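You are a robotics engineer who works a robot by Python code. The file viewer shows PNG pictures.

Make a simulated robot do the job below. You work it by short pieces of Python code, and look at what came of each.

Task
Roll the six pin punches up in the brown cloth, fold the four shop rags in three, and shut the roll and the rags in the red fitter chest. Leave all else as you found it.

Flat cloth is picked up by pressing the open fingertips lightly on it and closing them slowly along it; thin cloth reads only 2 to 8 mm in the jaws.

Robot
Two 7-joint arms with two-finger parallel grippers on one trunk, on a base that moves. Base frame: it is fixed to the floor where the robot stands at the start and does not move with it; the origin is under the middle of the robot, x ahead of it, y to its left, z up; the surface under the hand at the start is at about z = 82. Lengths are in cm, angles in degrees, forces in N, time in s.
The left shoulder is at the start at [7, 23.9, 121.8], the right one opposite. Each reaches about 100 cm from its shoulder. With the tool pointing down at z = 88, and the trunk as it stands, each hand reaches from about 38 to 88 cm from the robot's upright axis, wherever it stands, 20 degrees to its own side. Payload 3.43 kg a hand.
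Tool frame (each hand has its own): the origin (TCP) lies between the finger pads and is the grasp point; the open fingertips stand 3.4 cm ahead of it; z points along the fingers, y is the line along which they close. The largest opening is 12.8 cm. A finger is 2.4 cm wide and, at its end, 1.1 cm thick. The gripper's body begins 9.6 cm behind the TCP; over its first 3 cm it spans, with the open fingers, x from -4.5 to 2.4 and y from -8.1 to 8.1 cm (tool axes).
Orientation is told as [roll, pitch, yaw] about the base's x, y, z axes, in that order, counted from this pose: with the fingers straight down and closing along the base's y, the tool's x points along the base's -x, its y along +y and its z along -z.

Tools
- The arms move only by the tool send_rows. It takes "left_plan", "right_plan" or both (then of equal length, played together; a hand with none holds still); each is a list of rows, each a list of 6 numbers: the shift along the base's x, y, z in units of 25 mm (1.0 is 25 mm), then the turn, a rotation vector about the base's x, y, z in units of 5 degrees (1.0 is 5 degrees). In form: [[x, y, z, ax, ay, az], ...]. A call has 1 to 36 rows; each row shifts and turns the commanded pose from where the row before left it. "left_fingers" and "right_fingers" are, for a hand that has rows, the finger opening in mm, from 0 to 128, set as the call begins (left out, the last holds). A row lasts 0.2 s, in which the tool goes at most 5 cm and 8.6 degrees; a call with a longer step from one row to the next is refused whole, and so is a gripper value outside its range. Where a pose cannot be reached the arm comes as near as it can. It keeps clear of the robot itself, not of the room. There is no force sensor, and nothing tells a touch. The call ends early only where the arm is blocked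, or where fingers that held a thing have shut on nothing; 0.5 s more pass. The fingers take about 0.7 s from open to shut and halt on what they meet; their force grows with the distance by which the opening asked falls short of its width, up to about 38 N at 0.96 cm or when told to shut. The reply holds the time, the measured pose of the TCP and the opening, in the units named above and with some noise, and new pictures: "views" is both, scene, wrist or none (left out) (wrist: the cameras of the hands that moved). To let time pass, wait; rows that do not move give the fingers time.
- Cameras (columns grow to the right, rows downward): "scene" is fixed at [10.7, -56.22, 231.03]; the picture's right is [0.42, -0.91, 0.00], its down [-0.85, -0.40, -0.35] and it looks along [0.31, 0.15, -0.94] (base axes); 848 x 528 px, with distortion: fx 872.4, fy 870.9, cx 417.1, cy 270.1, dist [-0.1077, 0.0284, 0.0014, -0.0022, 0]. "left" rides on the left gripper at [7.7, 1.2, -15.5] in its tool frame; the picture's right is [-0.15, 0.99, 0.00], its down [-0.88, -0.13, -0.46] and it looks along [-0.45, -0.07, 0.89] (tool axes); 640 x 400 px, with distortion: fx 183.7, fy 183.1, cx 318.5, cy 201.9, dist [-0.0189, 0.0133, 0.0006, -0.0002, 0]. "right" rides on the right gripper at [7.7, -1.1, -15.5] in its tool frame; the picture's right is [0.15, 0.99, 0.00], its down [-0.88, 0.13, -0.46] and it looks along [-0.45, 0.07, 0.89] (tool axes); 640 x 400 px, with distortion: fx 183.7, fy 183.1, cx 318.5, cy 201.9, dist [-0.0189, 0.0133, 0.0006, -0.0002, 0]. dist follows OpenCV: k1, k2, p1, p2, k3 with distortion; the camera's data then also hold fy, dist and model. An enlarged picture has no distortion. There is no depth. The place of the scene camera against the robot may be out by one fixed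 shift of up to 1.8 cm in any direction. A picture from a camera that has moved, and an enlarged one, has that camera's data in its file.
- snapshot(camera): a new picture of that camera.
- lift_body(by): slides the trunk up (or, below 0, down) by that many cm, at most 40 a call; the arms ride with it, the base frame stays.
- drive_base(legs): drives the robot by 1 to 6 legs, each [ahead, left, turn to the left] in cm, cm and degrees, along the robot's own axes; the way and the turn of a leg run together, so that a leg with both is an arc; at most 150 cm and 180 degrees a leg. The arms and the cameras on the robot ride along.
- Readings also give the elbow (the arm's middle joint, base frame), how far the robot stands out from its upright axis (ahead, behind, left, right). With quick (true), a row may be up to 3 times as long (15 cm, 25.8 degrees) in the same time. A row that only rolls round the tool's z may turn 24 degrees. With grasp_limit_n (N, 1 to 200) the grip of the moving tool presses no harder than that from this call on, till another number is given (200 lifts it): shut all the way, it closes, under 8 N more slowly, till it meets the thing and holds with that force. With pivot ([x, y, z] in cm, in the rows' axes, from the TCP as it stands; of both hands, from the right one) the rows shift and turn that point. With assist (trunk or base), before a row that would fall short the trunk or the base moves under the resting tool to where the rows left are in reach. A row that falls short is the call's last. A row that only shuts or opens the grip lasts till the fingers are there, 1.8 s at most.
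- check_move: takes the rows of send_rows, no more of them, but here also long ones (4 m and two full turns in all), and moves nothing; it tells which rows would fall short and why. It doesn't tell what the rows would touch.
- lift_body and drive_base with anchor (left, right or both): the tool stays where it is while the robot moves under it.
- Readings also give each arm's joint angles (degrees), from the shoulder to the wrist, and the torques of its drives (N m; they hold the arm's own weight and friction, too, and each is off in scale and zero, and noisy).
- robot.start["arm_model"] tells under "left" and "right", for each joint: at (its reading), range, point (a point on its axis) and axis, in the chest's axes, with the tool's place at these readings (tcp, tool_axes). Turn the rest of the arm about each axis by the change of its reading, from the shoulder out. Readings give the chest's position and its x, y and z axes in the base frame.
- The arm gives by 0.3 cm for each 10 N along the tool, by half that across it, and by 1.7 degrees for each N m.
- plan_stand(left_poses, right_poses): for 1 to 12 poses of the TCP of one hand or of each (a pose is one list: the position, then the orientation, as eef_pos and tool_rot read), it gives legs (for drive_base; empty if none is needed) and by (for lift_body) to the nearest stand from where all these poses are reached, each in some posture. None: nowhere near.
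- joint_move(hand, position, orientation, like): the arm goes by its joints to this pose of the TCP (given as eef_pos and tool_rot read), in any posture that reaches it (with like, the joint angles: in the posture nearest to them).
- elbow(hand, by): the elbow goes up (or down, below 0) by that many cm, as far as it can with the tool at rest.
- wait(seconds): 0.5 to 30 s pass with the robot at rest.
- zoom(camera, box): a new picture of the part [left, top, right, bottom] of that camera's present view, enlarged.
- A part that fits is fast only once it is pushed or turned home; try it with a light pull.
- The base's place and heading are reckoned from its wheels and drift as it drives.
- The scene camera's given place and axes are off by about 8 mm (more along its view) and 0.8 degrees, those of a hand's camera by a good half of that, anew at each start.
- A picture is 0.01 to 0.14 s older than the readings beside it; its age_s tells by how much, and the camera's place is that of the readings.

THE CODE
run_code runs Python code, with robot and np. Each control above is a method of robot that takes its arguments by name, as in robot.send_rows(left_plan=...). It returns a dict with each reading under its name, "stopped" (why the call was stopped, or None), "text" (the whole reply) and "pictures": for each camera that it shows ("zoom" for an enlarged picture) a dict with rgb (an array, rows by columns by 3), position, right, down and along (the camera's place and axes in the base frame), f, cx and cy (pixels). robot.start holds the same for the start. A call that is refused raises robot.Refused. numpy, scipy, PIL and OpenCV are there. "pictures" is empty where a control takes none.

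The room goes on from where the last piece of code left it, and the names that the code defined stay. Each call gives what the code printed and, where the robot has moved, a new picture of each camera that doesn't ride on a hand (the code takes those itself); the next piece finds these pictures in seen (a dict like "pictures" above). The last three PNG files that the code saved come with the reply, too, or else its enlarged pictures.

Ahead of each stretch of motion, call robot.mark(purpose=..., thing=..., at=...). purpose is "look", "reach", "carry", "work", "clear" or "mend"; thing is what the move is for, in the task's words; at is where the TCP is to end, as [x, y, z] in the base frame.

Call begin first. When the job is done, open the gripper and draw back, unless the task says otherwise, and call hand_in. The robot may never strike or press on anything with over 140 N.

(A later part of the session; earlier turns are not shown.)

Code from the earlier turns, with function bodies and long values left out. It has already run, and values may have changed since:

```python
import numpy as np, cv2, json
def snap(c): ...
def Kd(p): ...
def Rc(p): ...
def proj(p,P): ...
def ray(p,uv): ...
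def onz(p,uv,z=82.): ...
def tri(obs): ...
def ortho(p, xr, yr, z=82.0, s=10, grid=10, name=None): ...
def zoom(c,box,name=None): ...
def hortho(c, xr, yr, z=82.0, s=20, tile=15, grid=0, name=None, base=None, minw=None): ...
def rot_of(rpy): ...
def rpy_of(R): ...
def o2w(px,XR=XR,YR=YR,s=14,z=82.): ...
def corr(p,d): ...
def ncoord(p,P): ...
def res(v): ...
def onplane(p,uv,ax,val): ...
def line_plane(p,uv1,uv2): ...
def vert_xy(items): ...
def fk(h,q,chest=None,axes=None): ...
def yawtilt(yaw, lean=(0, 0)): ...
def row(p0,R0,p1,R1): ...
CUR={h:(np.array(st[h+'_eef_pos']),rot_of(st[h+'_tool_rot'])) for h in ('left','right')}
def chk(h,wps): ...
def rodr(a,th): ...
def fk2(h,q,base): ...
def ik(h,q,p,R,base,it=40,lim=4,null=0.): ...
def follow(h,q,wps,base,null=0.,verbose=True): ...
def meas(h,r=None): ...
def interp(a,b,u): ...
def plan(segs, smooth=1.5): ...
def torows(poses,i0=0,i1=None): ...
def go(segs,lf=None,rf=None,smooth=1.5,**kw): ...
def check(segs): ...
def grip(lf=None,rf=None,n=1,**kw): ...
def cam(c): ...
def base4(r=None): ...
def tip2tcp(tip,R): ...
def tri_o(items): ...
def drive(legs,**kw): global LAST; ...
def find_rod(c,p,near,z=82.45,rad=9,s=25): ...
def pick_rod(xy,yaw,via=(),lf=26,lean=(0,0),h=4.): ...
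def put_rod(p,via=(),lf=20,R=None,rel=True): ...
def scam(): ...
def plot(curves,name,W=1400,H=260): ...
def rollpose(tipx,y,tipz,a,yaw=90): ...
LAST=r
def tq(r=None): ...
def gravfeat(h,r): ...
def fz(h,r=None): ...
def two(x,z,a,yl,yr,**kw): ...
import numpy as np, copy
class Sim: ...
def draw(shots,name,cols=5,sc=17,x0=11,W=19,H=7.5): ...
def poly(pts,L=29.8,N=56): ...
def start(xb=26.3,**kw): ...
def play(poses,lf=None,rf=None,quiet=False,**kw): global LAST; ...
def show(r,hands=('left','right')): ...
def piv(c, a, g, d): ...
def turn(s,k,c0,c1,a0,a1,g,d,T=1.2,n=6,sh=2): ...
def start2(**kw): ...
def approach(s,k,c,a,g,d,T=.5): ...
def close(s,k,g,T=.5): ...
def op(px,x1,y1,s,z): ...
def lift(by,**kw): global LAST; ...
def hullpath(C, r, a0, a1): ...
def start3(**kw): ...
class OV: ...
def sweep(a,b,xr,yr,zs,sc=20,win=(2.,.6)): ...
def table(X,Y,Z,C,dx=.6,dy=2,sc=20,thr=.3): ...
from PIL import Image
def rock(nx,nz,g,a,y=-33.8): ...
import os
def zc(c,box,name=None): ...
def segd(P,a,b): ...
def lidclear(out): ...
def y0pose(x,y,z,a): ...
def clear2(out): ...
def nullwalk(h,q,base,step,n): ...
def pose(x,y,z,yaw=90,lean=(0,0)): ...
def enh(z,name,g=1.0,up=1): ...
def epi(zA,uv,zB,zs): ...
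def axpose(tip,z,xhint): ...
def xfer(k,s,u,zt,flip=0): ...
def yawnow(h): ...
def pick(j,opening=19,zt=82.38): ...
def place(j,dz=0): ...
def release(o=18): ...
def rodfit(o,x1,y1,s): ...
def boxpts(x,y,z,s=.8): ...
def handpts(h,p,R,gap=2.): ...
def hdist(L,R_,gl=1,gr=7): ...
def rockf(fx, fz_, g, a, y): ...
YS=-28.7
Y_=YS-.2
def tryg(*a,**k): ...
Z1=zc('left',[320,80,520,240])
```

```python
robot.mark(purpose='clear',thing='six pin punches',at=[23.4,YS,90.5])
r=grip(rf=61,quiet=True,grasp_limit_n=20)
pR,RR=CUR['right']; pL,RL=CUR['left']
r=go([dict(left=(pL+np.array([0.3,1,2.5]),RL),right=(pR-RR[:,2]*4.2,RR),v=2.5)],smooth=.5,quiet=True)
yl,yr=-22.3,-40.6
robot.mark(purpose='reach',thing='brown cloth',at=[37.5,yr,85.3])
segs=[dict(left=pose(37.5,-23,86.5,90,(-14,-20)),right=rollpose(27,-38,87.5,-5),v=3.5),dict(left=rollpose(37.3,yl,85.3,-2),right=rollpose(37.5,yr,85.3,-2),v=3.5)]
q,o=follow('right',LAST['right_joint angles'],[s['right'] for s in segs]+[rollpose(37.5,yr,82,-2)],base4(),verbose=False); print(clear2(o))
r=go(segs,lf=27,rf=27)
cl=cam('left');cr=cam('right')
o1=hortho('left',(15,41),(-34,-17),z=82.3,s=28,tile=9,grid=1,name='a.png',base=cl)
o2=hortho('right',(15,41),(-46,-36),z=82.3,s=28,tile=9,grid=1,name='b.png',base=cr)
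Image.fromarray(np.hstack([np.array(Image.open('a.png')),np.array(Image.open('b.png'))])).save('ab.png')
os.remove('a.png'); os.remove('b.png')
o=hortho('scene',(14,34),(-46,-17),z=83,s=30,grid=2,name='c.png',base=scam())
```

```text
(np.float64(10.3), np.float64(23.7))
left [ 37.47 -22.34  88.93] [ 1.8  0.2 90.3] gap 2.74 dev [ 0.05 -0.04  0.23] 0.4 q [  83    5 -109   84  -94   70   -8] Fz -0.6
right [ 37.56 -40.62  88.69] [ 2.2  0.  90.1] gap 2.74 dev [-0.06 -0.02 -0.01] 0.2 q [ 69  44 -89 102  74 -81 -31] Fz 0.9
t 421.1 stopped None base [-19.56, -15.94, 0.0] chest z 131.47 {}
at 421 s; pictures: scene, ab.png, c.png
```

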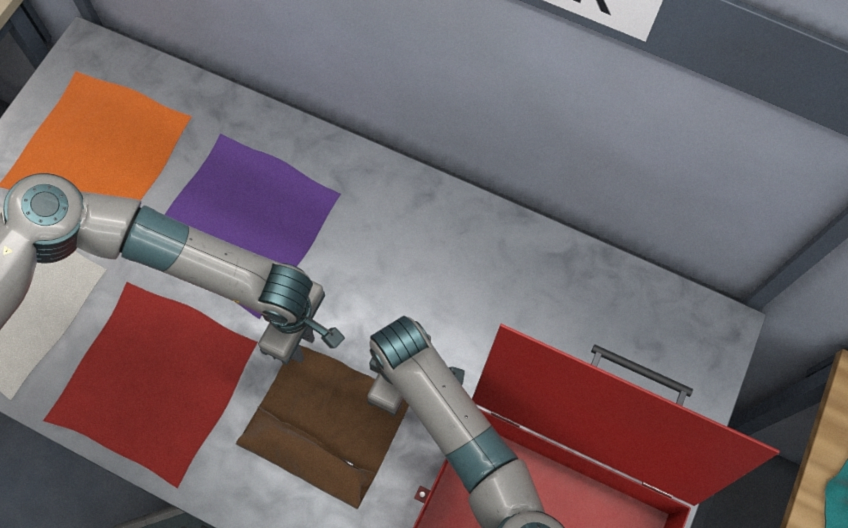

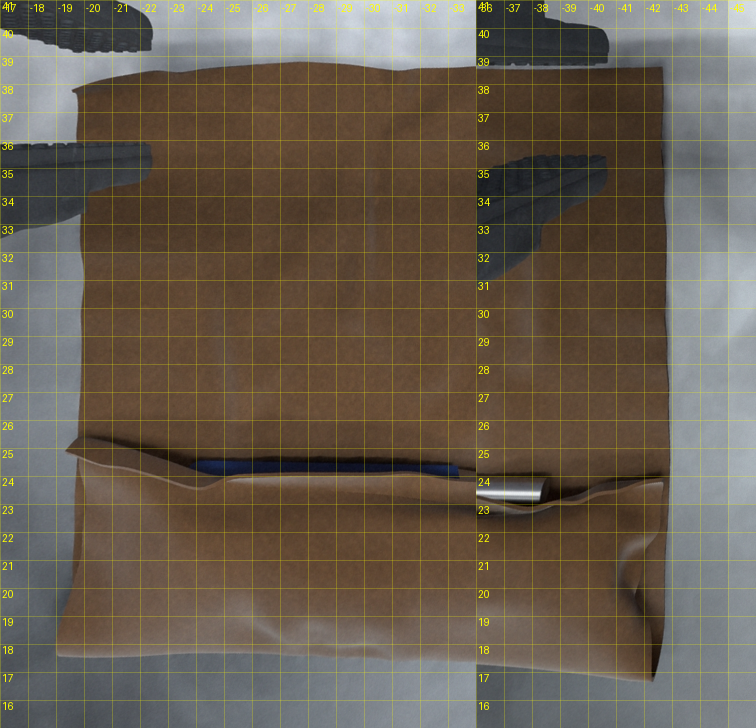

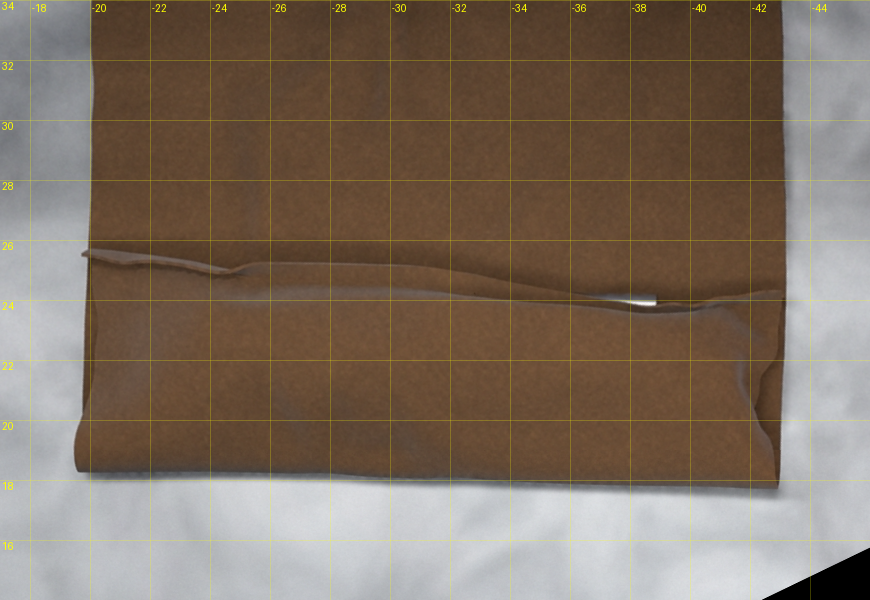

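```python
r=go([dict(left=rollpose(37.4,yl,81.9,-2),right=rollpose(37.55,yr,81.9,-2),v=1.8)],smooth=1,quiet=True)
r=grip(lf=0,rf=0,grasp_limit_n=7)
if min(r['left_finger_gap'],r['right_finger_gap'])>.12:
    robot.mark(purpose='work',thing='brown cloth',at=[16,yr,86.5])
    r=go([two(36.6,84.5,0,yl,yr,v=2),two(33,89.3,0,yl,yr,v=2.5),two(27,92,0,yl,yr,v=2.5),two(23,91.8,0,yl,yr,v=2.5)],grasp_limit_n=25)
    cl=cam('left');cr=cam('right')
    o1=hortho('left',(14,32),(-34,-17),z=82.9,s=30,tile=9,grid=1,name='a.png',base=cl)
    o2=hortho('right',(14,32),(-46,-36),z=82.9,s=30,tile=9,grid=1,name='b.png',base=cr)
    Image.fromarray(np.hstack([np.array(Image.open('a.png')),np.array(Image.open('b.png'))])).save('ab.png')
    os.remove('a.png'); os.remove('b.png')
    Z1=zc('left',[230,50,420,169]); Z2=zc('right',[250,110,400,204]); Image.fromarray(np.vstack([enh(Z1,None),enh(Z2,None)])).save('c.png')
```

```text
left [ 37.55 -22.34  85.57] [ 2.   0.  90.3] gap 0.22 dev [ 0.03 -0.04  0.27] 0.3 q [  80    4 -110   81  -96   68  -10] Fz 0.0
right [ 37.57 -40.57  85.51] [ 1.8  0.1 89.9] gap 0.63 dev [-0.1   0.03  0.21] 0.2 q [ 66  43 -90  99  71 -78 -31] Fz 6.4
t 424.2 stopped None base [-19.56, -15.94, 0.0] chest z 131.47 {}
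left [ 23.13 -22.32  95.43] [-0.2  0.  90.3] gap 0.18 dev [ 0.13 -0.02  0.23] 0.4 q [  89    6 -109  114 -100   73   20] Fz 0.4
right [ 22.97 -40.6   95.29] [-0.1 -0.1 89.9] gap 0.25 dev [-0.03  0.    0.09] 0.2 q [ 69  54 -88 134  70 -87 -10] Fz 3.0
t 426.7 stopped None base [-19.56, -15.94, 0.0] chest z 131.59 {}
at 427 s; pictures: scene, ab.png, c.png
```

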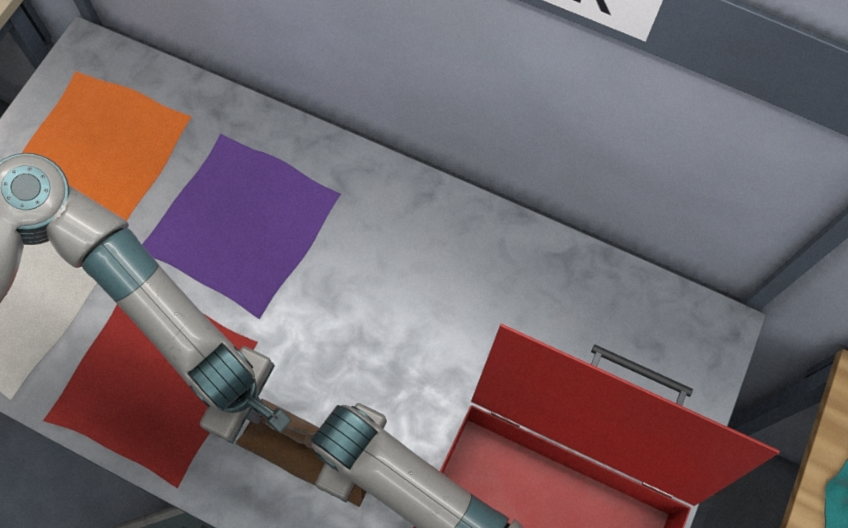

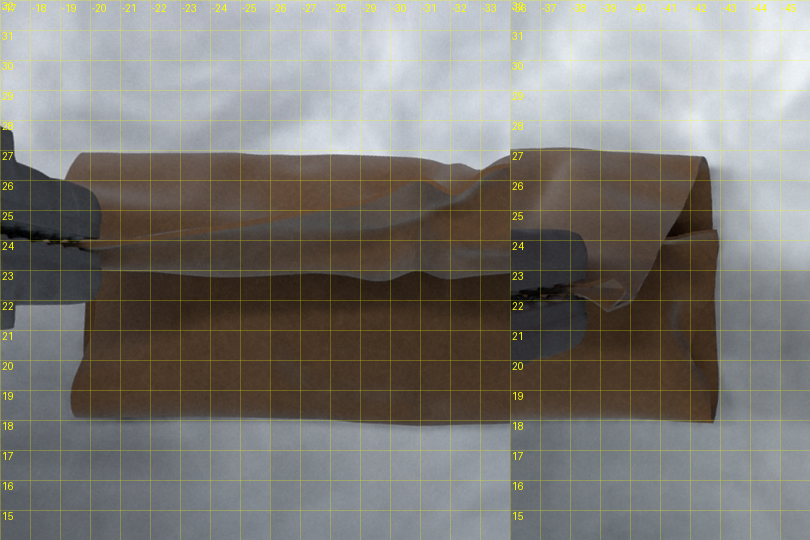

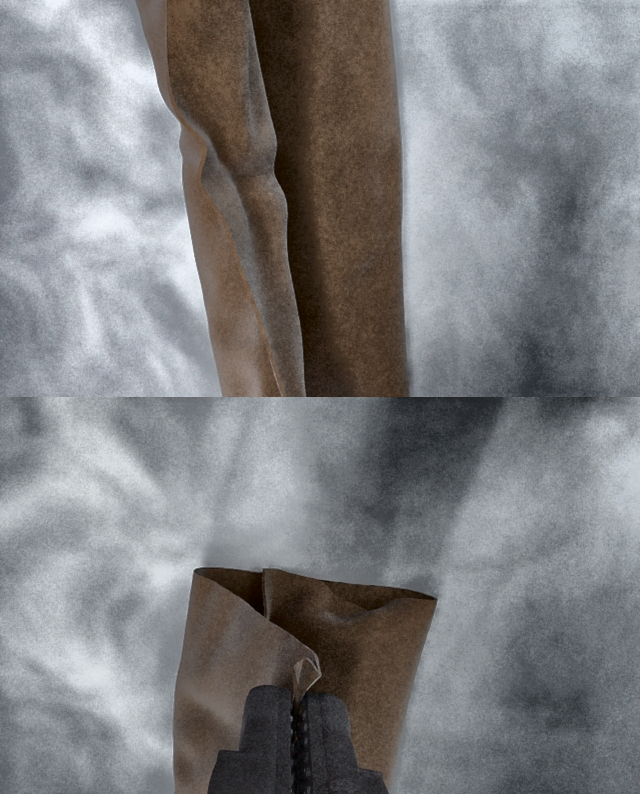

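```python
r=go([two(18.5,90,0,yl,yr,v=2.2),two(15,86.8,0,yl,yr,v=1.8),two(13.7,84.0,0,yl,yr,v=1.3)])
cl=cam('left');cr=cam('right')
o1=hortho('left',(11,29),(-34,-17),z=83,s=34,tile=9,grid=1,name='a.png',base=cl)
o2=hortho('right',(11,29),(-46,-37),z=83,s=34,tile=9,grid=1,name='b.png',base=cr)
Image.fromarray(np.hstack([np.array(Image.open('a.png')),np.array(Image.open('b.png'))])).save('ab.png')
os.remove('a.png'); os.remove('b.png')
Z1=zc('left',[170,50,360,200]); Z2=zc('right',[190,110,360,216]); Image.fromarray(np.vstack([cv2.resize(enh(Z1,None),(640,505)),enh(Z2,None)])).save('c.png')
```

```text
left [ 13.74 -22.37  87.63] [-0.2  0.  90.3] gap 0.18 dev [ 0.04 -0.07  0.23] 0.4 q [  80    0 -117  120 -114   73   36] Fz -0.3
right [ 13.57 -40.64  87.44] [-0.1 -0.1 89.9] gap 0.25 dev [-0.13 -0.04  0.04] 0.2 q [ 56  56 -96 142  51 -84  -1] Fz 2.2
t 429.2 stopped None base [-19.56, -15.94, 0.0] chest z 131.49 {}
at 430 s; pictures: scene, ab.png, c.png
```

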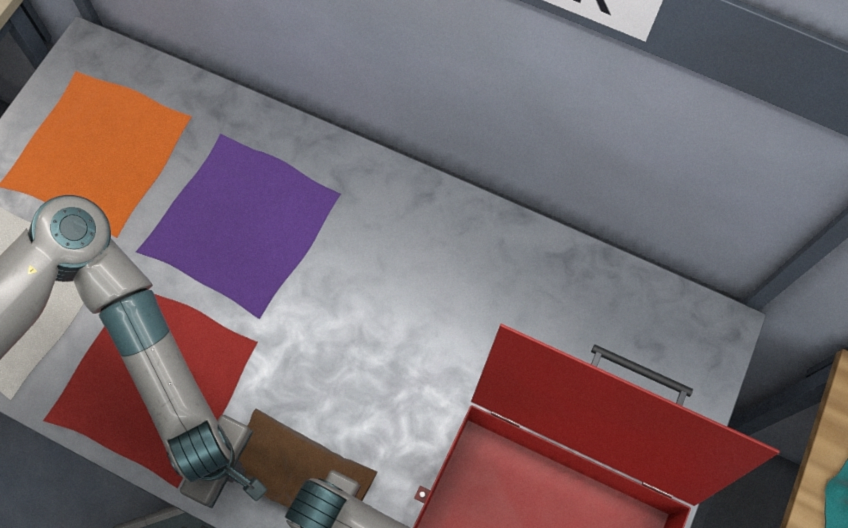

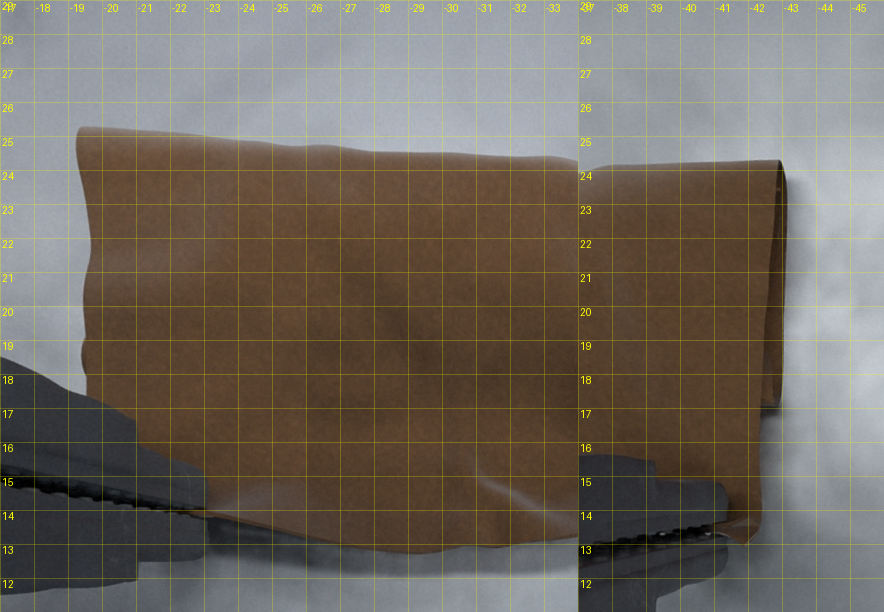

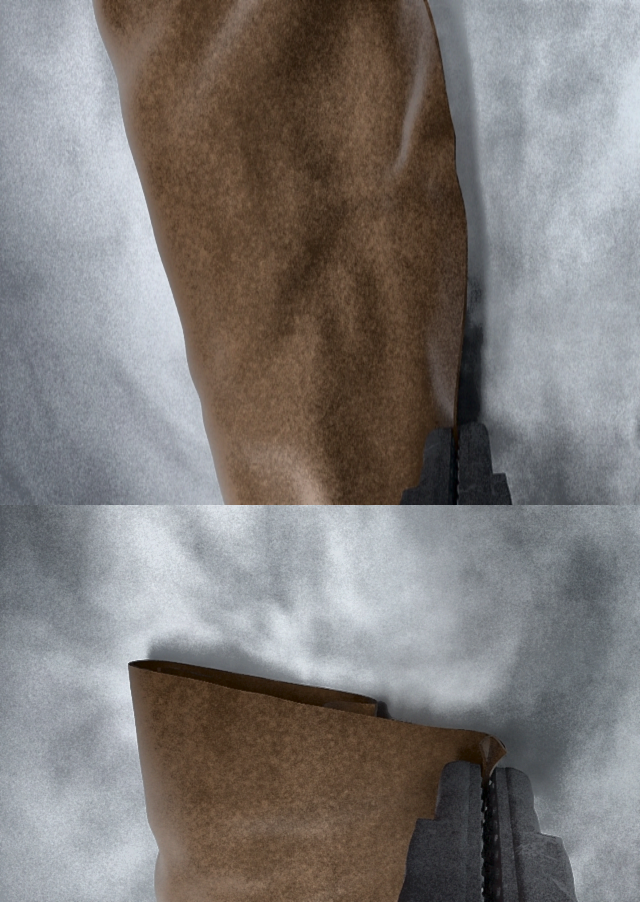

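```python
r=go([two(14.1,82.5,0,yl,yr,v=1.3)],smooth=.5,quiet=True)
robot.mark(purpose='clear',thing='roll',at=[14,yr,92])
r=grip(lf=15,rf=15,quiet=True,grasp_limit_n=20)
r=go([two(12.6,82.55,0,yl,yr,v=1.3),two(12.8,85.3,0,yl,yr,v=2.5),two(15,88,0,yl+2,yr+2,v=3)],smooth=1)
cl=cam('left');cr=cam('right')
o1=hortho('left',(10,28),(-34,-17),z=83,s=34,tile=9,grid=1,name='a.png',base=cl)
o2=hortho('right',(10,28),(-46,-35),z=83,s=34,tile=9,grid=1,name='b.png',base=cr)
Image.fromarray(np.hstack([np.array(Image.open('a.png')),np.array(Image.open('b.png'))])).save('ab.png')
os.remove('a.png'); os.remove('b.png')
o=hortho('scene',(2,74),(-20,52),z=82.1,s=13,tile=24,grid=4,name='c.png',base=scam())
print({k:v for k,v in LAST.items() if 'stand' in k or 'extent' in k or 'ahead' in k})
```

```text
left [ 15.06 -20.33  91.66] [-0.1  0.  90.3] gap 1.48 dev [ 0.06 -0.03  0.26] 0.3 q [  84    4 -114  125 -110   74   35] Fz 1.1
right [ 14.94 -38.65  91.46] [ 0.  -0.1 89.9] gap 1.46 dev [-0.06 -0.05  0.06] 0.1 q [ 61  53 -93 143  58 -89   1] Fz 3.0
t 434.1 stopped None base [-19.56, -15.94, 0.1] chest z 131.52 {}
{'stands out': [58.0, 30.0, 32.0, 64.0]}
at 434 s; pictures: scene, ab.png, c.png
```

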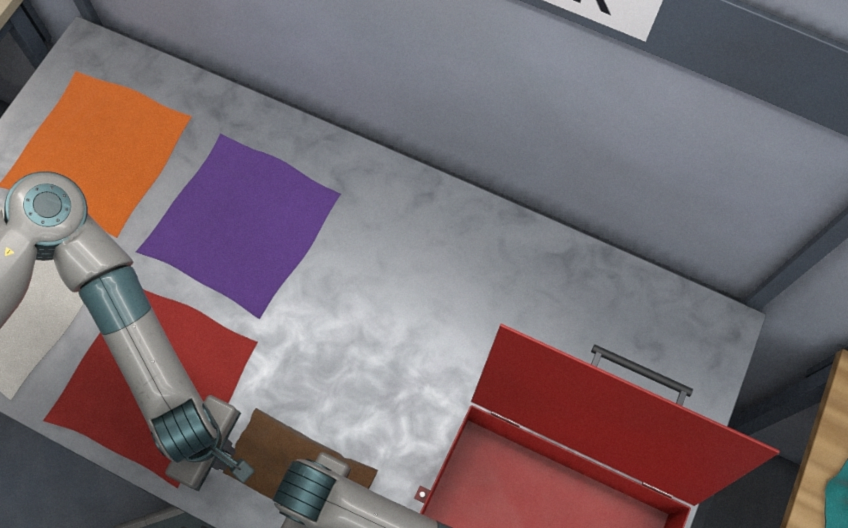

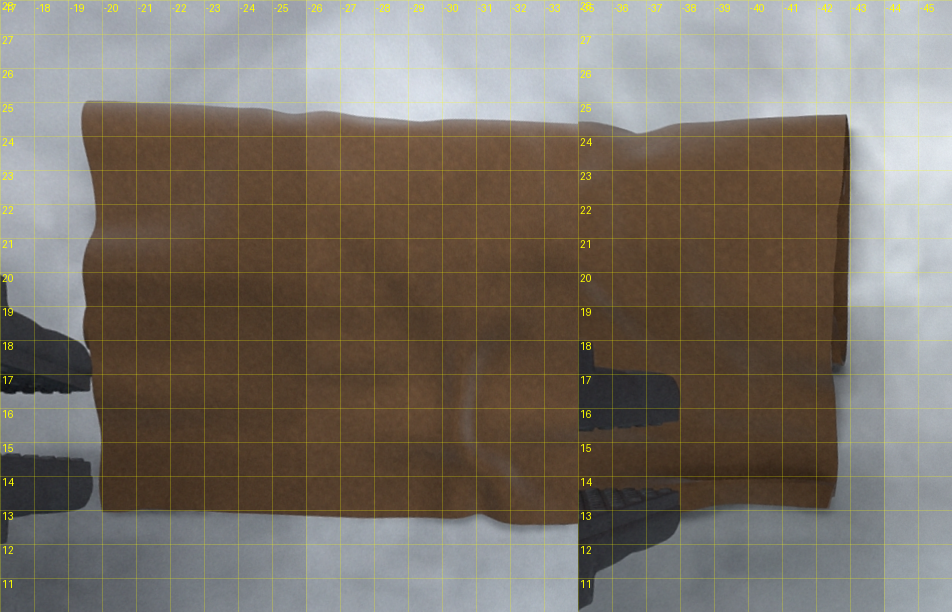

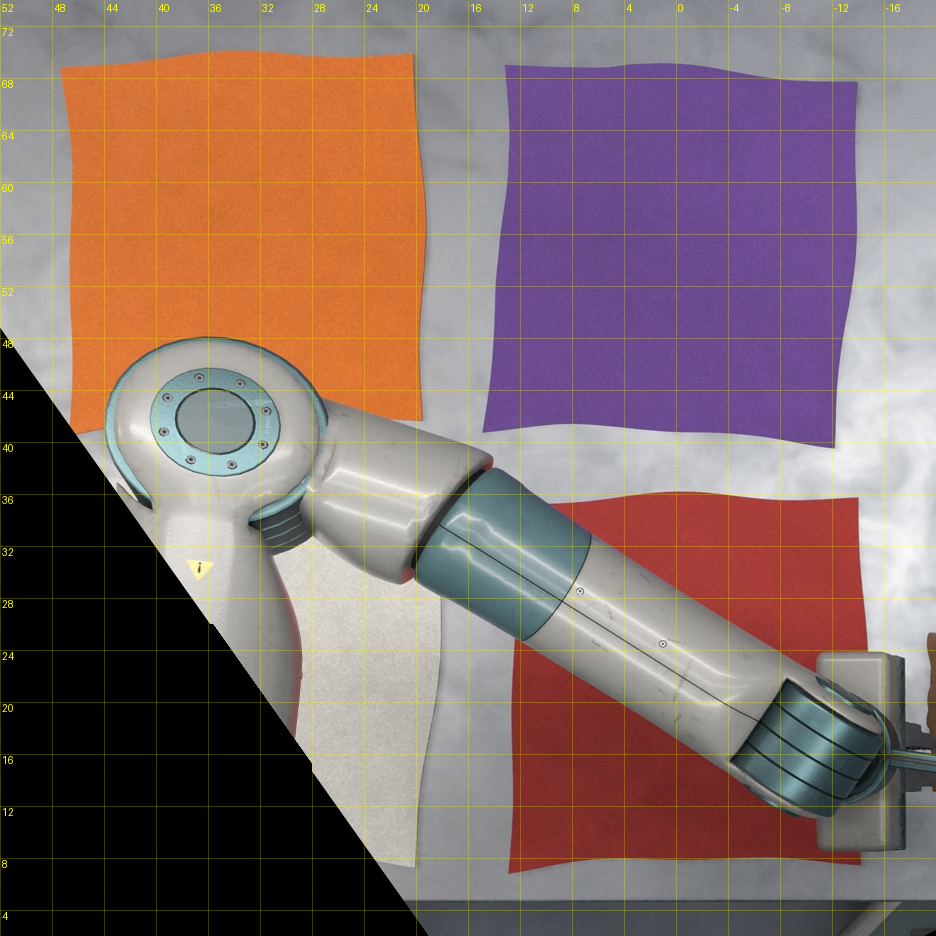

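```python
P=robot.start['pictures']; print(P.keys())
if 'left' in P:
    Image.fromarray(np.vstack([P['left']['rgb'],P['right']['rgb']])).resize((1120,1400),Image.BICUBIC).save('a.png')
    for h in ('left','right'): print(h,P[h]['position'],P[h]['along'],P[h]['right'])
Image.fromarray(np.vstack([cam('left')['rgb'],cam('right')['rgb']])).resize((960,1200),Image.BICUBIC).save('b.png')
zoom('scene',[0,0,240,150],'c.png');
```

```text
dict_keys(['scene', 'right', 'left'])
left [ 44.52   0.66 142.21] [ 0.45 -0.07 -0.89] [ 0.15  0.99 -0.  ]
right [ 23.46 -43.11 138.19] [ 0.45  0.07 -0.89] [-0.15  0.99  0.01]
at 434 s; pictures: a.png, b.png, c.png
```

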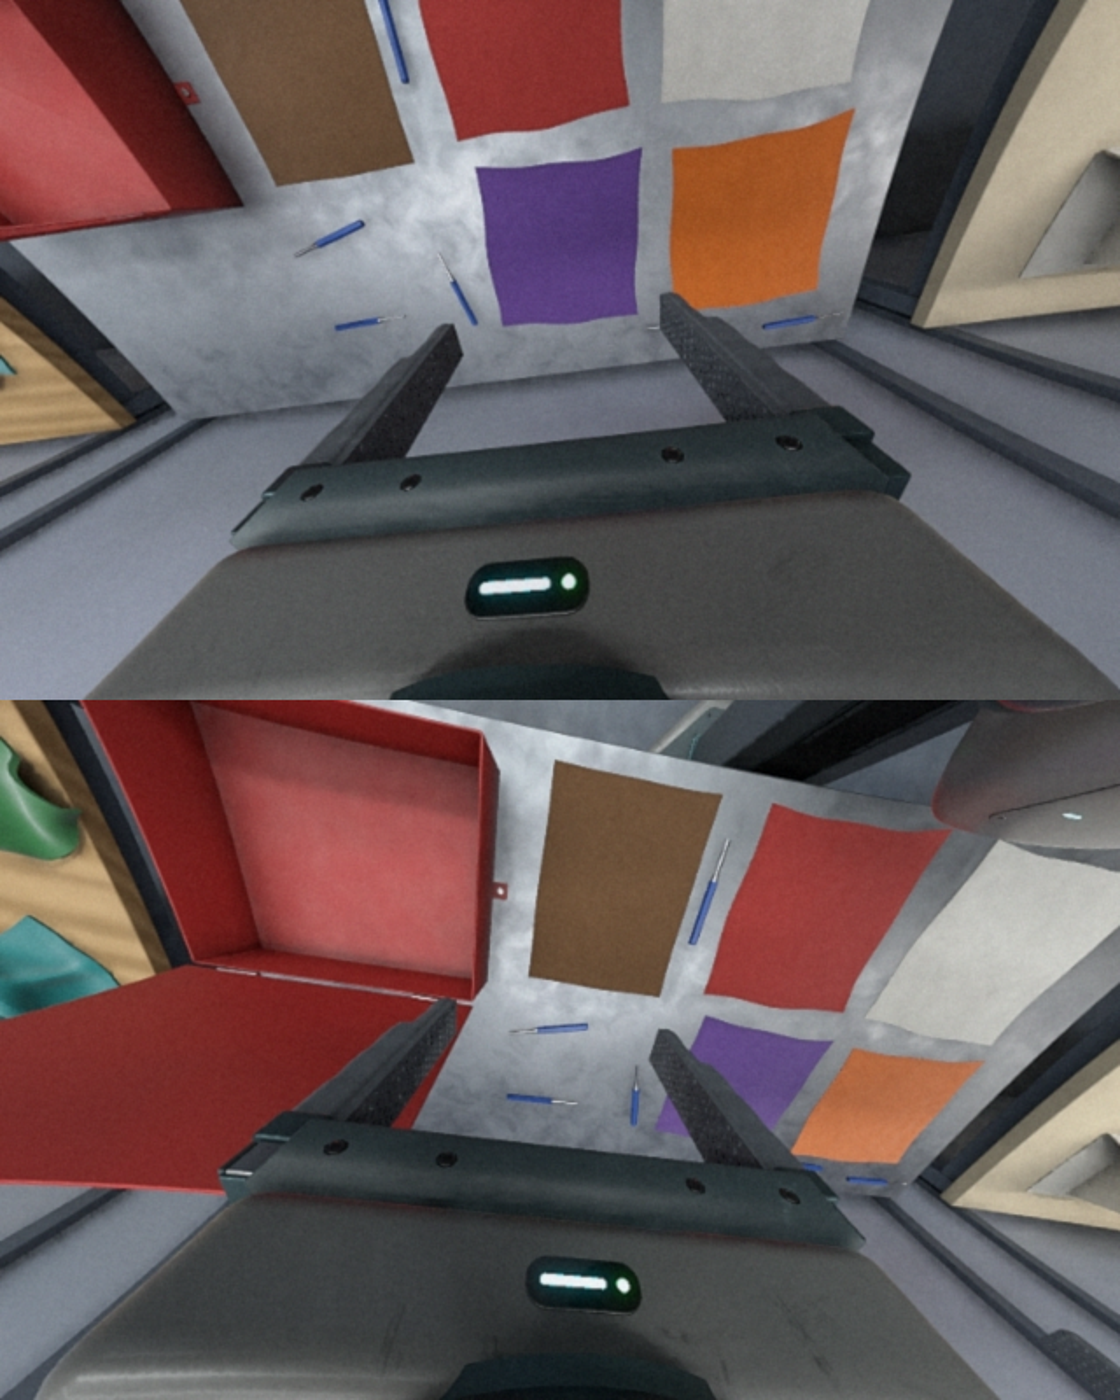

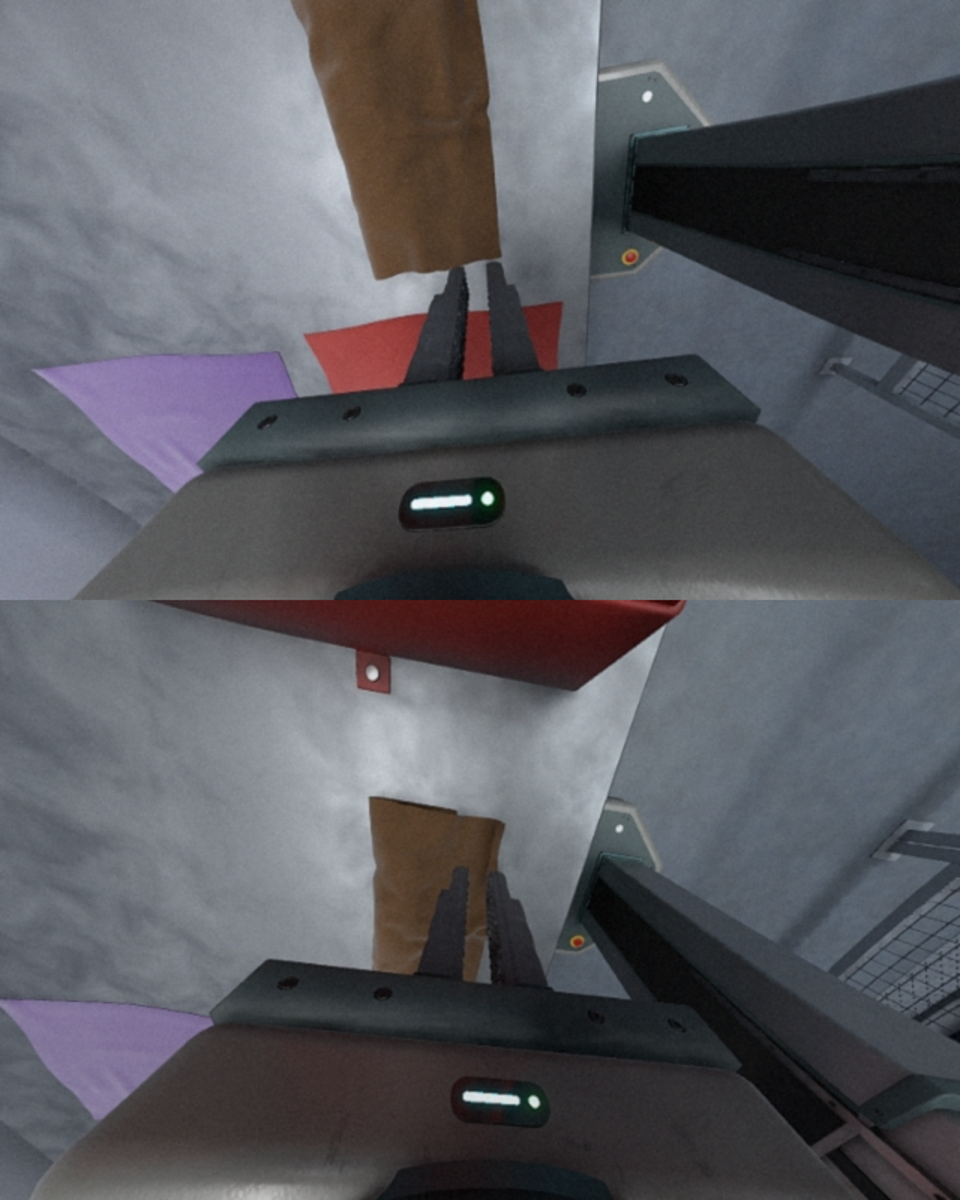

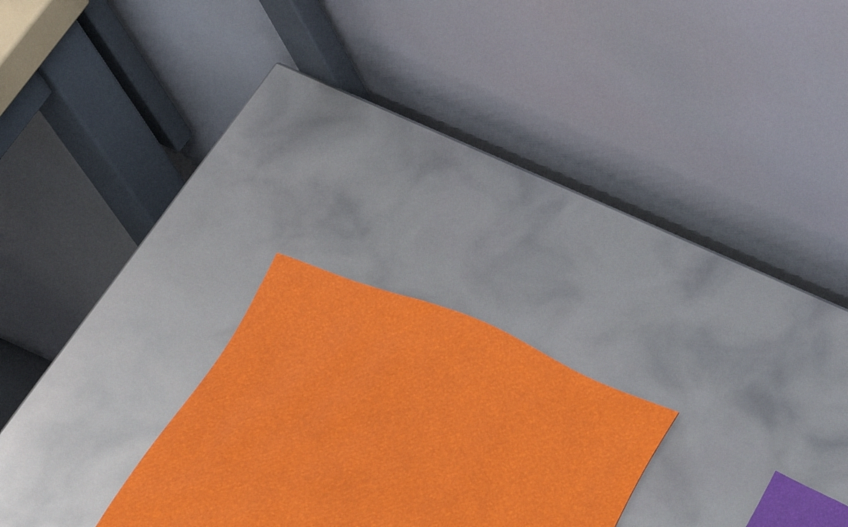

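```python
robot.mark(purpose='reach',thing='red shop rag',at=[8.7,-11.7,85.3])
r=drive([[-2,15.3,0]])
yl,yr=10.4,-11.7
r=go([dict(left=rollpose(10.5,yl,85.3,0),right=rollpose(10.5,yr,85.3,0),v=4)],lf=22,rf=22)
def both(xr,yl,yr,z=82.1,s=34,name='ab.png',w=(5,6)):
    cl=cam('left');cr=cam('right')
    o1=hortho('left',xr,(yl-w[1]-2,yl+w[0]),z=z,s=s,tile=10,grid=1,name='_a.png',base=cl)
    o2=hortho('right',xr,(yr-w[1],yr+w[0]),z=z,s=s,tile=10,grid=1,name='_b.png',base=cr)
    Image.fromarray(np.hstack([np.array(Image.open('_a.png')),np.array(Image.open('_b.png'))])).save(name); os.remove('_a.png'); os.remove('_b.png')
    return o1,o2
o1,o2=both((4,14),yl,yr)
o=hortho('scene',(2,40),(-20,20),z=82.1,s=22,tile=20,grid=2,name='c.png',base=scam())
```

```text
left [13.11 -5.05 91.59] [-0.1  0.  90.2] gap 1.48 dev [0. 0. 0.] 0.0 q [  84    4 -114  125 -110   74   35] Fz -0.2
right [ 12.98 -23.47  91.43] [ 0.  -0.2 89.9] gap 1.46 dev [0. 0. 0.] 0.0 q [ 61  53 -93 143  58 -89   1] Fz 2.5
t 436.3 stopped None base [-21.39, -0.73, -0.0] chest z 131.52 {}
left [10.48 10.46 88.76] [-0.1 -0.1 90.2] gap 2.18 dev [-0.02  0.06  0.06] 0.2 q [  83   24 -125  140 -125   72   34] Fz -2.3
right [ 10.47 -11.56  88.69] [-0.1  0.3 89.9] gap 2.16 dev [-0.03  0.14 -0.01] 0.3 q [ 56  32 -95 140  54 -98  17] Fz 2.3
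t 438.6 stopped None base [-21.39, -0.74, -0.0] chest z 131.51 {}
at 439 s; pictures: scene, ab.png, c.png
```

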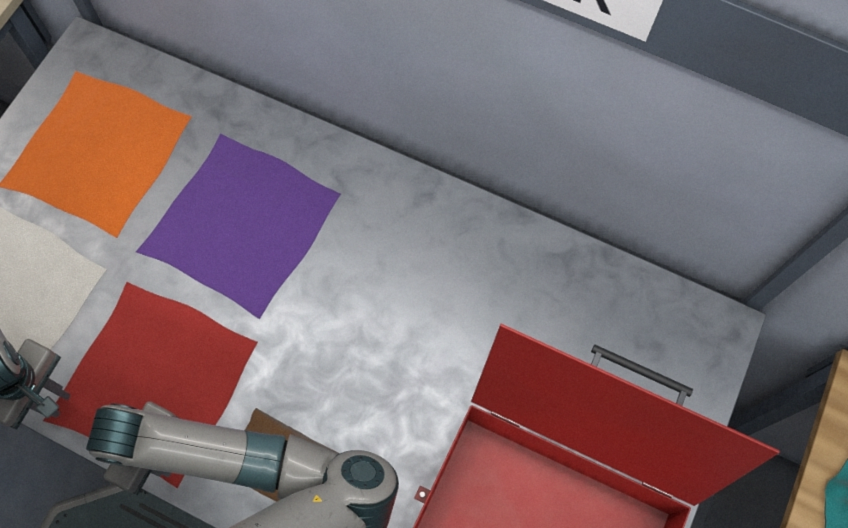

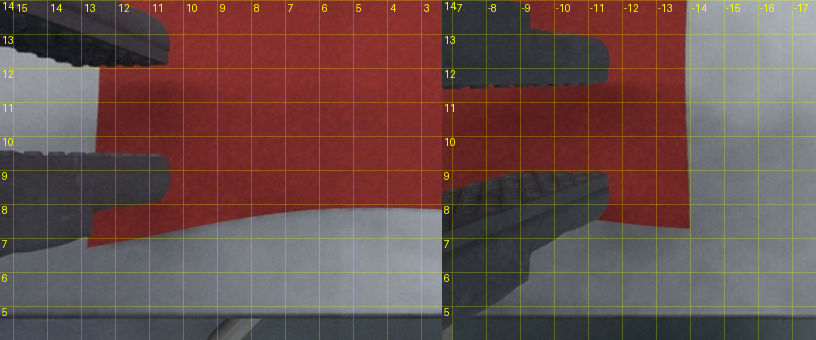

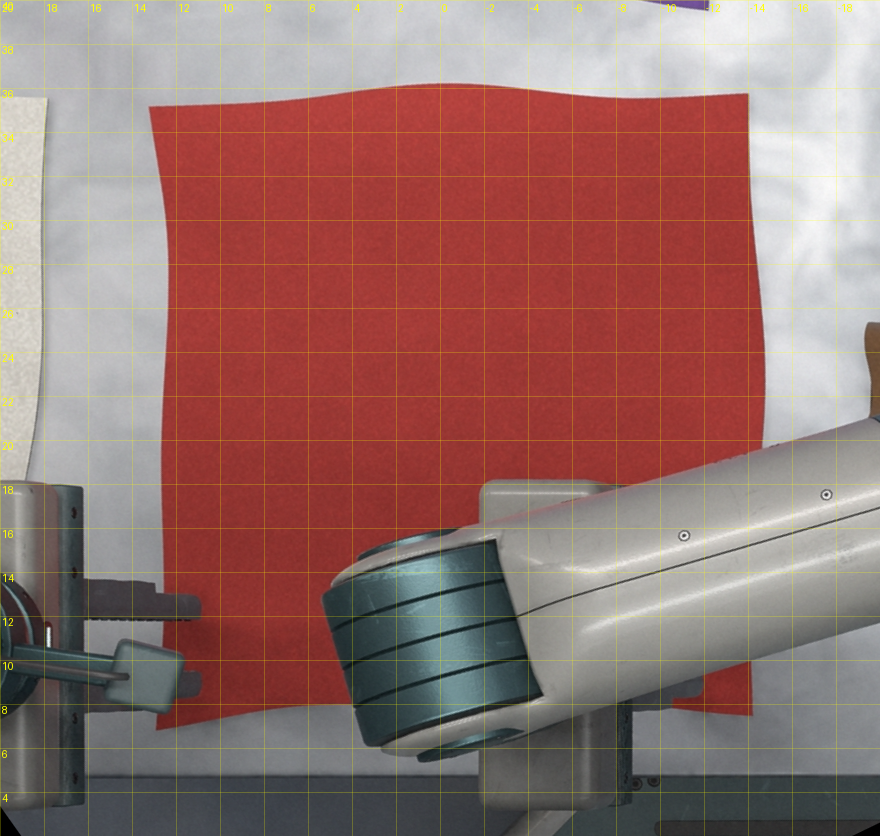

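```python
def pinch(xl,xr,yl,yr,sgn,op=22,zt=81.9,yaw=90):
    # sgn=+1: near edge (outer finger toward robot); -1: far edge
    r=go([dict(left=rollpose(xl,yl,83.4,2*sgn,yaw),right=rollpose(xr,yr,83.4,2*sgn,yaw),v=2.5),dict(left=rollpose(xl,yl,zt,2*sgn,yaw),right=rollpose(xr,yr,zt,2*sgn,yaw),v=1.3)],lf=op,rf=op,smooth=.8,quiet=True)
    return grip(lf=0,rf=0,grasp_limit_n=7)
def arc(xl,xr,yl,yr,D,zend=82.85,dy=(0,0),a_end=0,v=2.2,yaw=90,z0=82.1):
    # carry both pinches over by D (signed; a pair gives each hand its own)
    D=np.broadcast_to(D,2).astype(float); R=abs(D).mean()/2*.97; segs=[]
    for th in (25,55,90,125,155,180):
        f=(1-np.cos(np.radians(th)))/2; h=R*np.sin(np.radians(th)); z=max(z0+h,zend) if th>90 else z0+h
        a=a_end*max(0,(th-60)/120)
        segs.append(dict(left=rollpose(xl+D[0]*f,yl+dy[0]*f,z,a,yaw),right=rollpose(xr+D[1]*f,yr+dy[1]*f,z,a,yaw),v=v if th<180 else 1.3))
    return segs
def ragmask(o,col):
    hsv=cv2.cvtColor(cv2.GaussianBlur(o,(0,0),1),cv2.COLOR_RGB2HSV).astype(int); H,S,V=hsv[...,0],hsv[...,1],hsv[...,2]
    if col=='red': return ((H<6)|(H>172))&(S>110)
    if col=='purple': return (H>122)&(H<150)&(S>70)
    if col=='orange': return (H>=6)&(H<20)&(S>140)&(V>120)
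    if col=='white':
        a=cv2.GaussianBlur(o,(0,0),1.5).astype(int); return (a[...,0]-a[...,2]>3)&(V>150)&(S<45)
xl,xr=7.85,8.25
r=pinch(xl,xr,yl,yr,1)
o=hortho('scene',(4,40),(-18,18),z=82.1,s=22,tile=20,grid=2,name='a.png',base=scam())
Z1=zc('left',[250,110,400,204]); Z2=zc('right',[250,130,400,224]); Image.fromarray(np.vstack([Z1['rgb'],Z2['rgb']])).save('c.png')
```

```text
left [ 7.72 10.38 85.53] [-2.   0.  89.8] gap 0.0 dev [-0.01 -0.02  0.23] 0.2 q [  75   23 -127  140 -134   78   38] Fz 5.9
right [  8.13 -11.64  85.53] [-2.2  0.2 89.8] gap 1.46 dev [-0.    0.06  0.23] 0.3 q [ 52  31 -99 140  45 -98  19] Fz 9.9
t 441.5 stopped None base [-21.39, -0.74, -0.0] chest z 131.55 {}
at 442 s; pictures: scene, a.png, c.png
```

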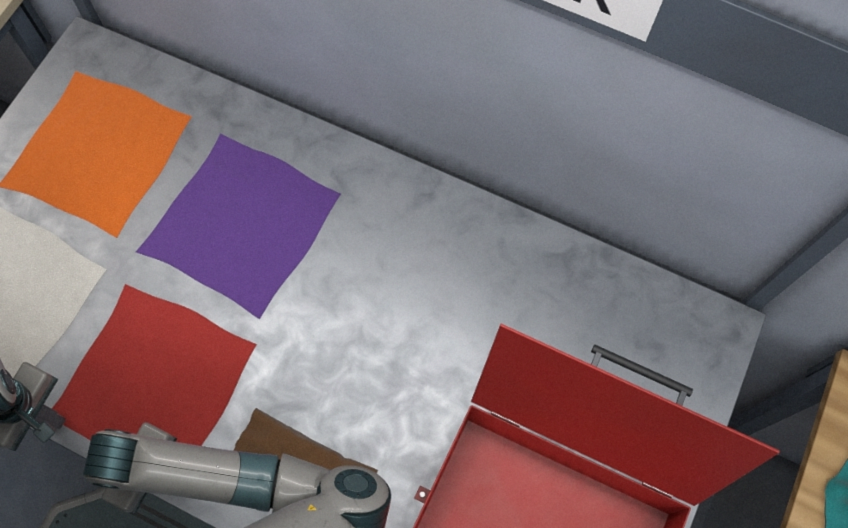

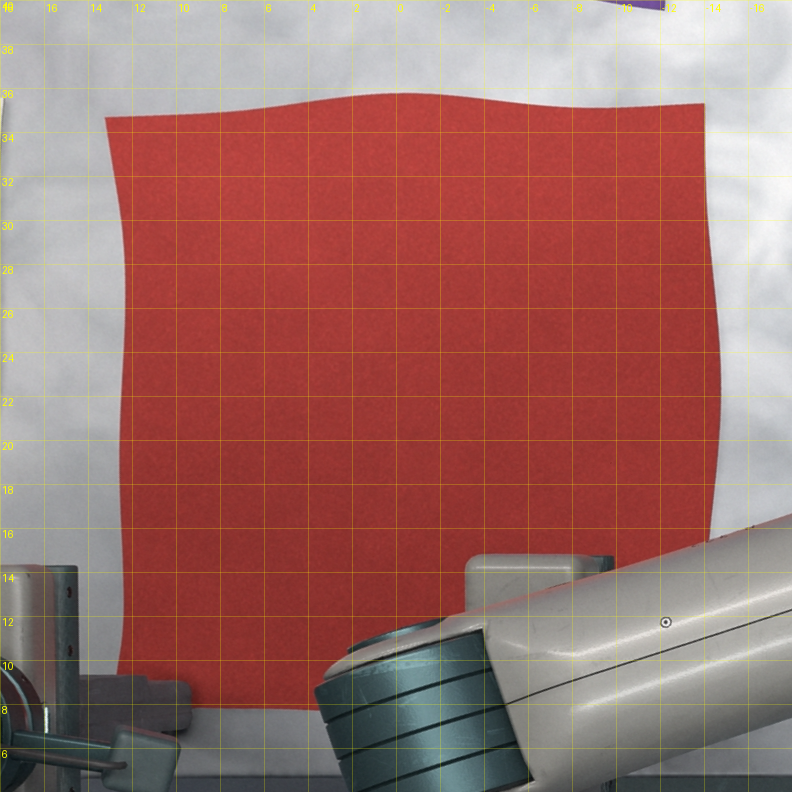

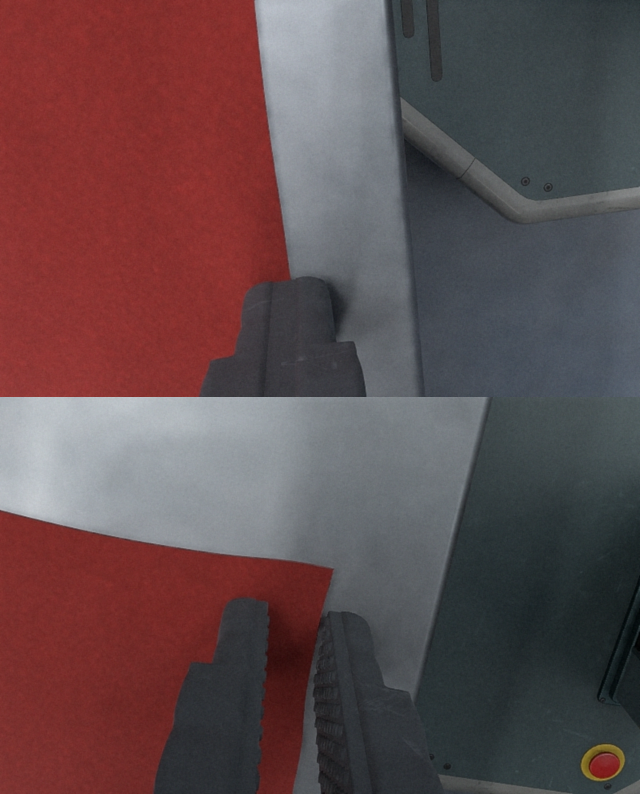

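```python
robot.mark(purpose='mend',thing='red shop rag',at=[8.6,-11.7,85.3])
r=go([dict(left=rollpose(8.0,yl,82.6,1),right=rollpose(8.4,yr,82.6,1),n=1)],smooth=.01,quiet=True)
xl,xr=8.1,8.45
r=go([dict(left=rollpose(xl,yl,82.6,0),right=rollpose(xr,yr,82.6,0),n=2),dict(left=rollpose(xl,yl,81.88,0),right=rollpose(xr,yr,81.9,0),n=1)],lf=31,rf=31,smooth=.01,grasp_limit_n=20)
Z1=zc('left',[250,110,400,204]); Z2=zc('right',[250,130,400,224]); Image.fromarray(np.vstack([Z1['rgb'],Z2['rgb']])).save('a.png')
r=grip(lf=0,rf=0,grasp_limit_n=7.9)
Z1=zc('left',[250,110,400,204]); Z2=zc('right',[250,130,400,224]); Image.fromarray(np.vstack([Z1['rgb'],Z2['rgb']])).save('c.png')
```

```text
left [ 7.99 10.44 86.05] [-0.9 -0.1 89.8] gap 0.0 dev [0.05 0.04 0.05] 0.2 q [  76   23 -126  140 -132   76   36] Fz -1.9
right [  8.35 -11.64  86.2 ] [-0.9  0.3 89.8] gap 0.2 dev [0.01 0.06 0.2 ] 0.4 q [ 52  31 -98 140  47 -98  18] Fz 2.1
t 443.1 stopped stopped in row 2 (right hand): the held thing left the tool; the commanded pose is now the measured one base [-21.39, -0.74, -0.0] chest z 131.54 {'stopped in row 2 (right hand)': 'the held thing left the tool; the commanded pose is now the measured one'}
Traceback (most recent call last):
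  File "code157", line 2, in <module>
    r=go([dict(left=rollpose(8.0,yl,82.6,1),right=rollpose(8.4,yr,82.6,1),n=1)],smooth=.01,quiet=True)
  File "code10", line 56, in go
    def go(segs,lf=None,rf=None,smooth=1.5,**kw): return play(plan(segs,smooth),lf,rf,**kw)
                                                         ~~~~^^^^^^^^^^^^^^^^^^^^^^^^^^^^^^
  File "code39", line 17, in play
    raise RuntimeError('stopped: '+str(r['stopped']))
RuntimeError: stopped: stopped in row 2 (right hand): the held thing left the tool; the commanded pose is now the measured one
at 443 s; pictures: scene
```

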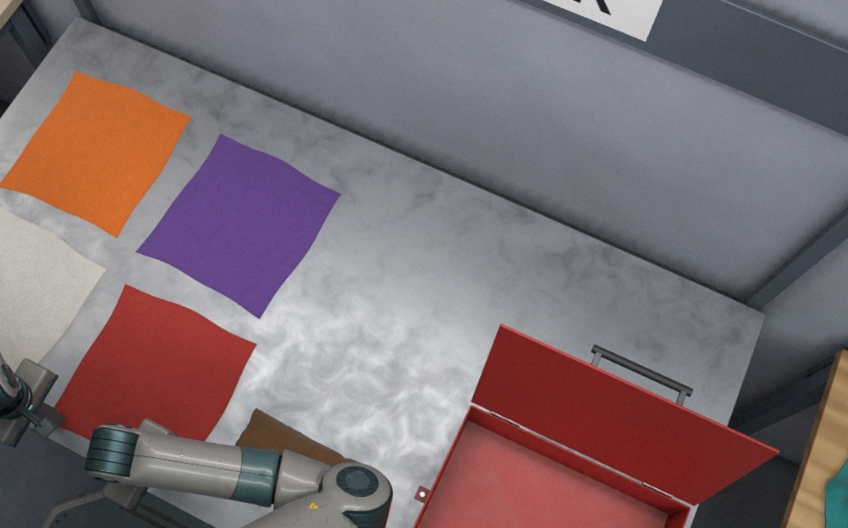

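```python
Z1=zc('left',[270,130,380,199]); Z2=zc('right',[270,140,380,209]); Image.fromarray(np.vstack([enh(Z1,None),enh(Z2,None)])).save('a.png')
o1,o2=both((4,14),yl,yr)
```

```text
at 443 s; pictures: a.png, ab.png
```

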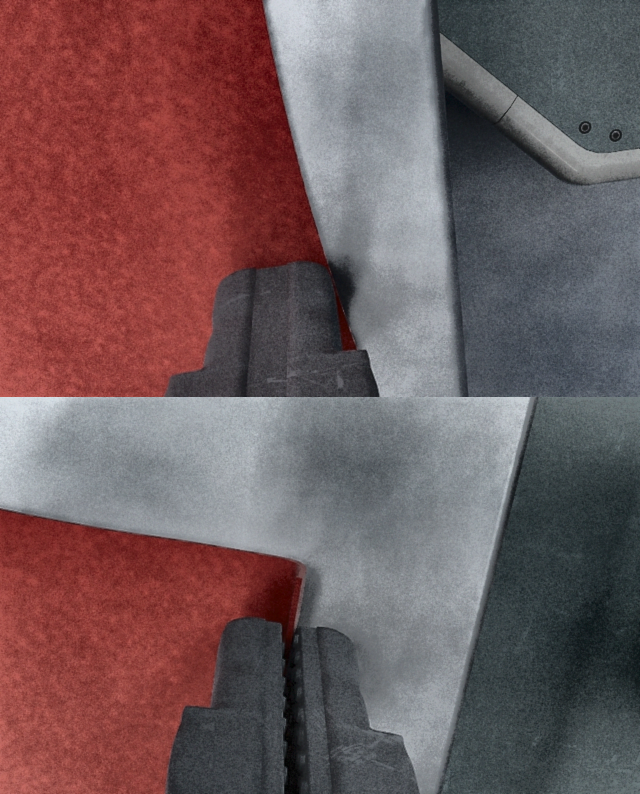

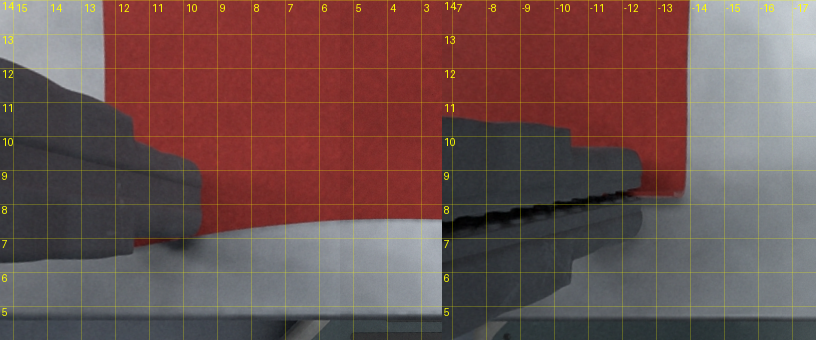

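```python
xl=7.7
r=go([dict(left=rollpose(xl,yl,82.6,2,95),n=2),dict(left=rollpose(xl,yl,81.85,2.5,95),n=1)],lf=24,smooth=.01,grasp_limit_n=20)
Z1=zc('left',[270,130,380,199])
r=grip(lf=0,grasp_limit_n=7)
Z2=zc('left',[270,130,380,199]); Image.fromarray(np.vstack([enh(Z1,None),enh(Z2,None)])).save('a.png')
```

```text
left [ 7.56 10.39 85.48] [-2.3  0.1 95.1] gap 2.39 dev [ 0.01 -0.01  0.23] 0.2 q [  74   24 -125  141 -135   80   42] Fz 5.9
t 444.3 stopped None base [-21.39, -0.74, -0.0] chest z 131.56 {}
left [ 7.54 10.38 85.48] [-2.7  0.  95.2] gap 1.66 dev [-0.01 -0.02  0.23] 0.4 q [  73   24 -125  141 -135   80   42] Fz 9.8
t 445.1 stopped None base [-21.39, -0.74, -0.0] chest z 131.55 {}
at 445 s; pictures: scene, a.png
```

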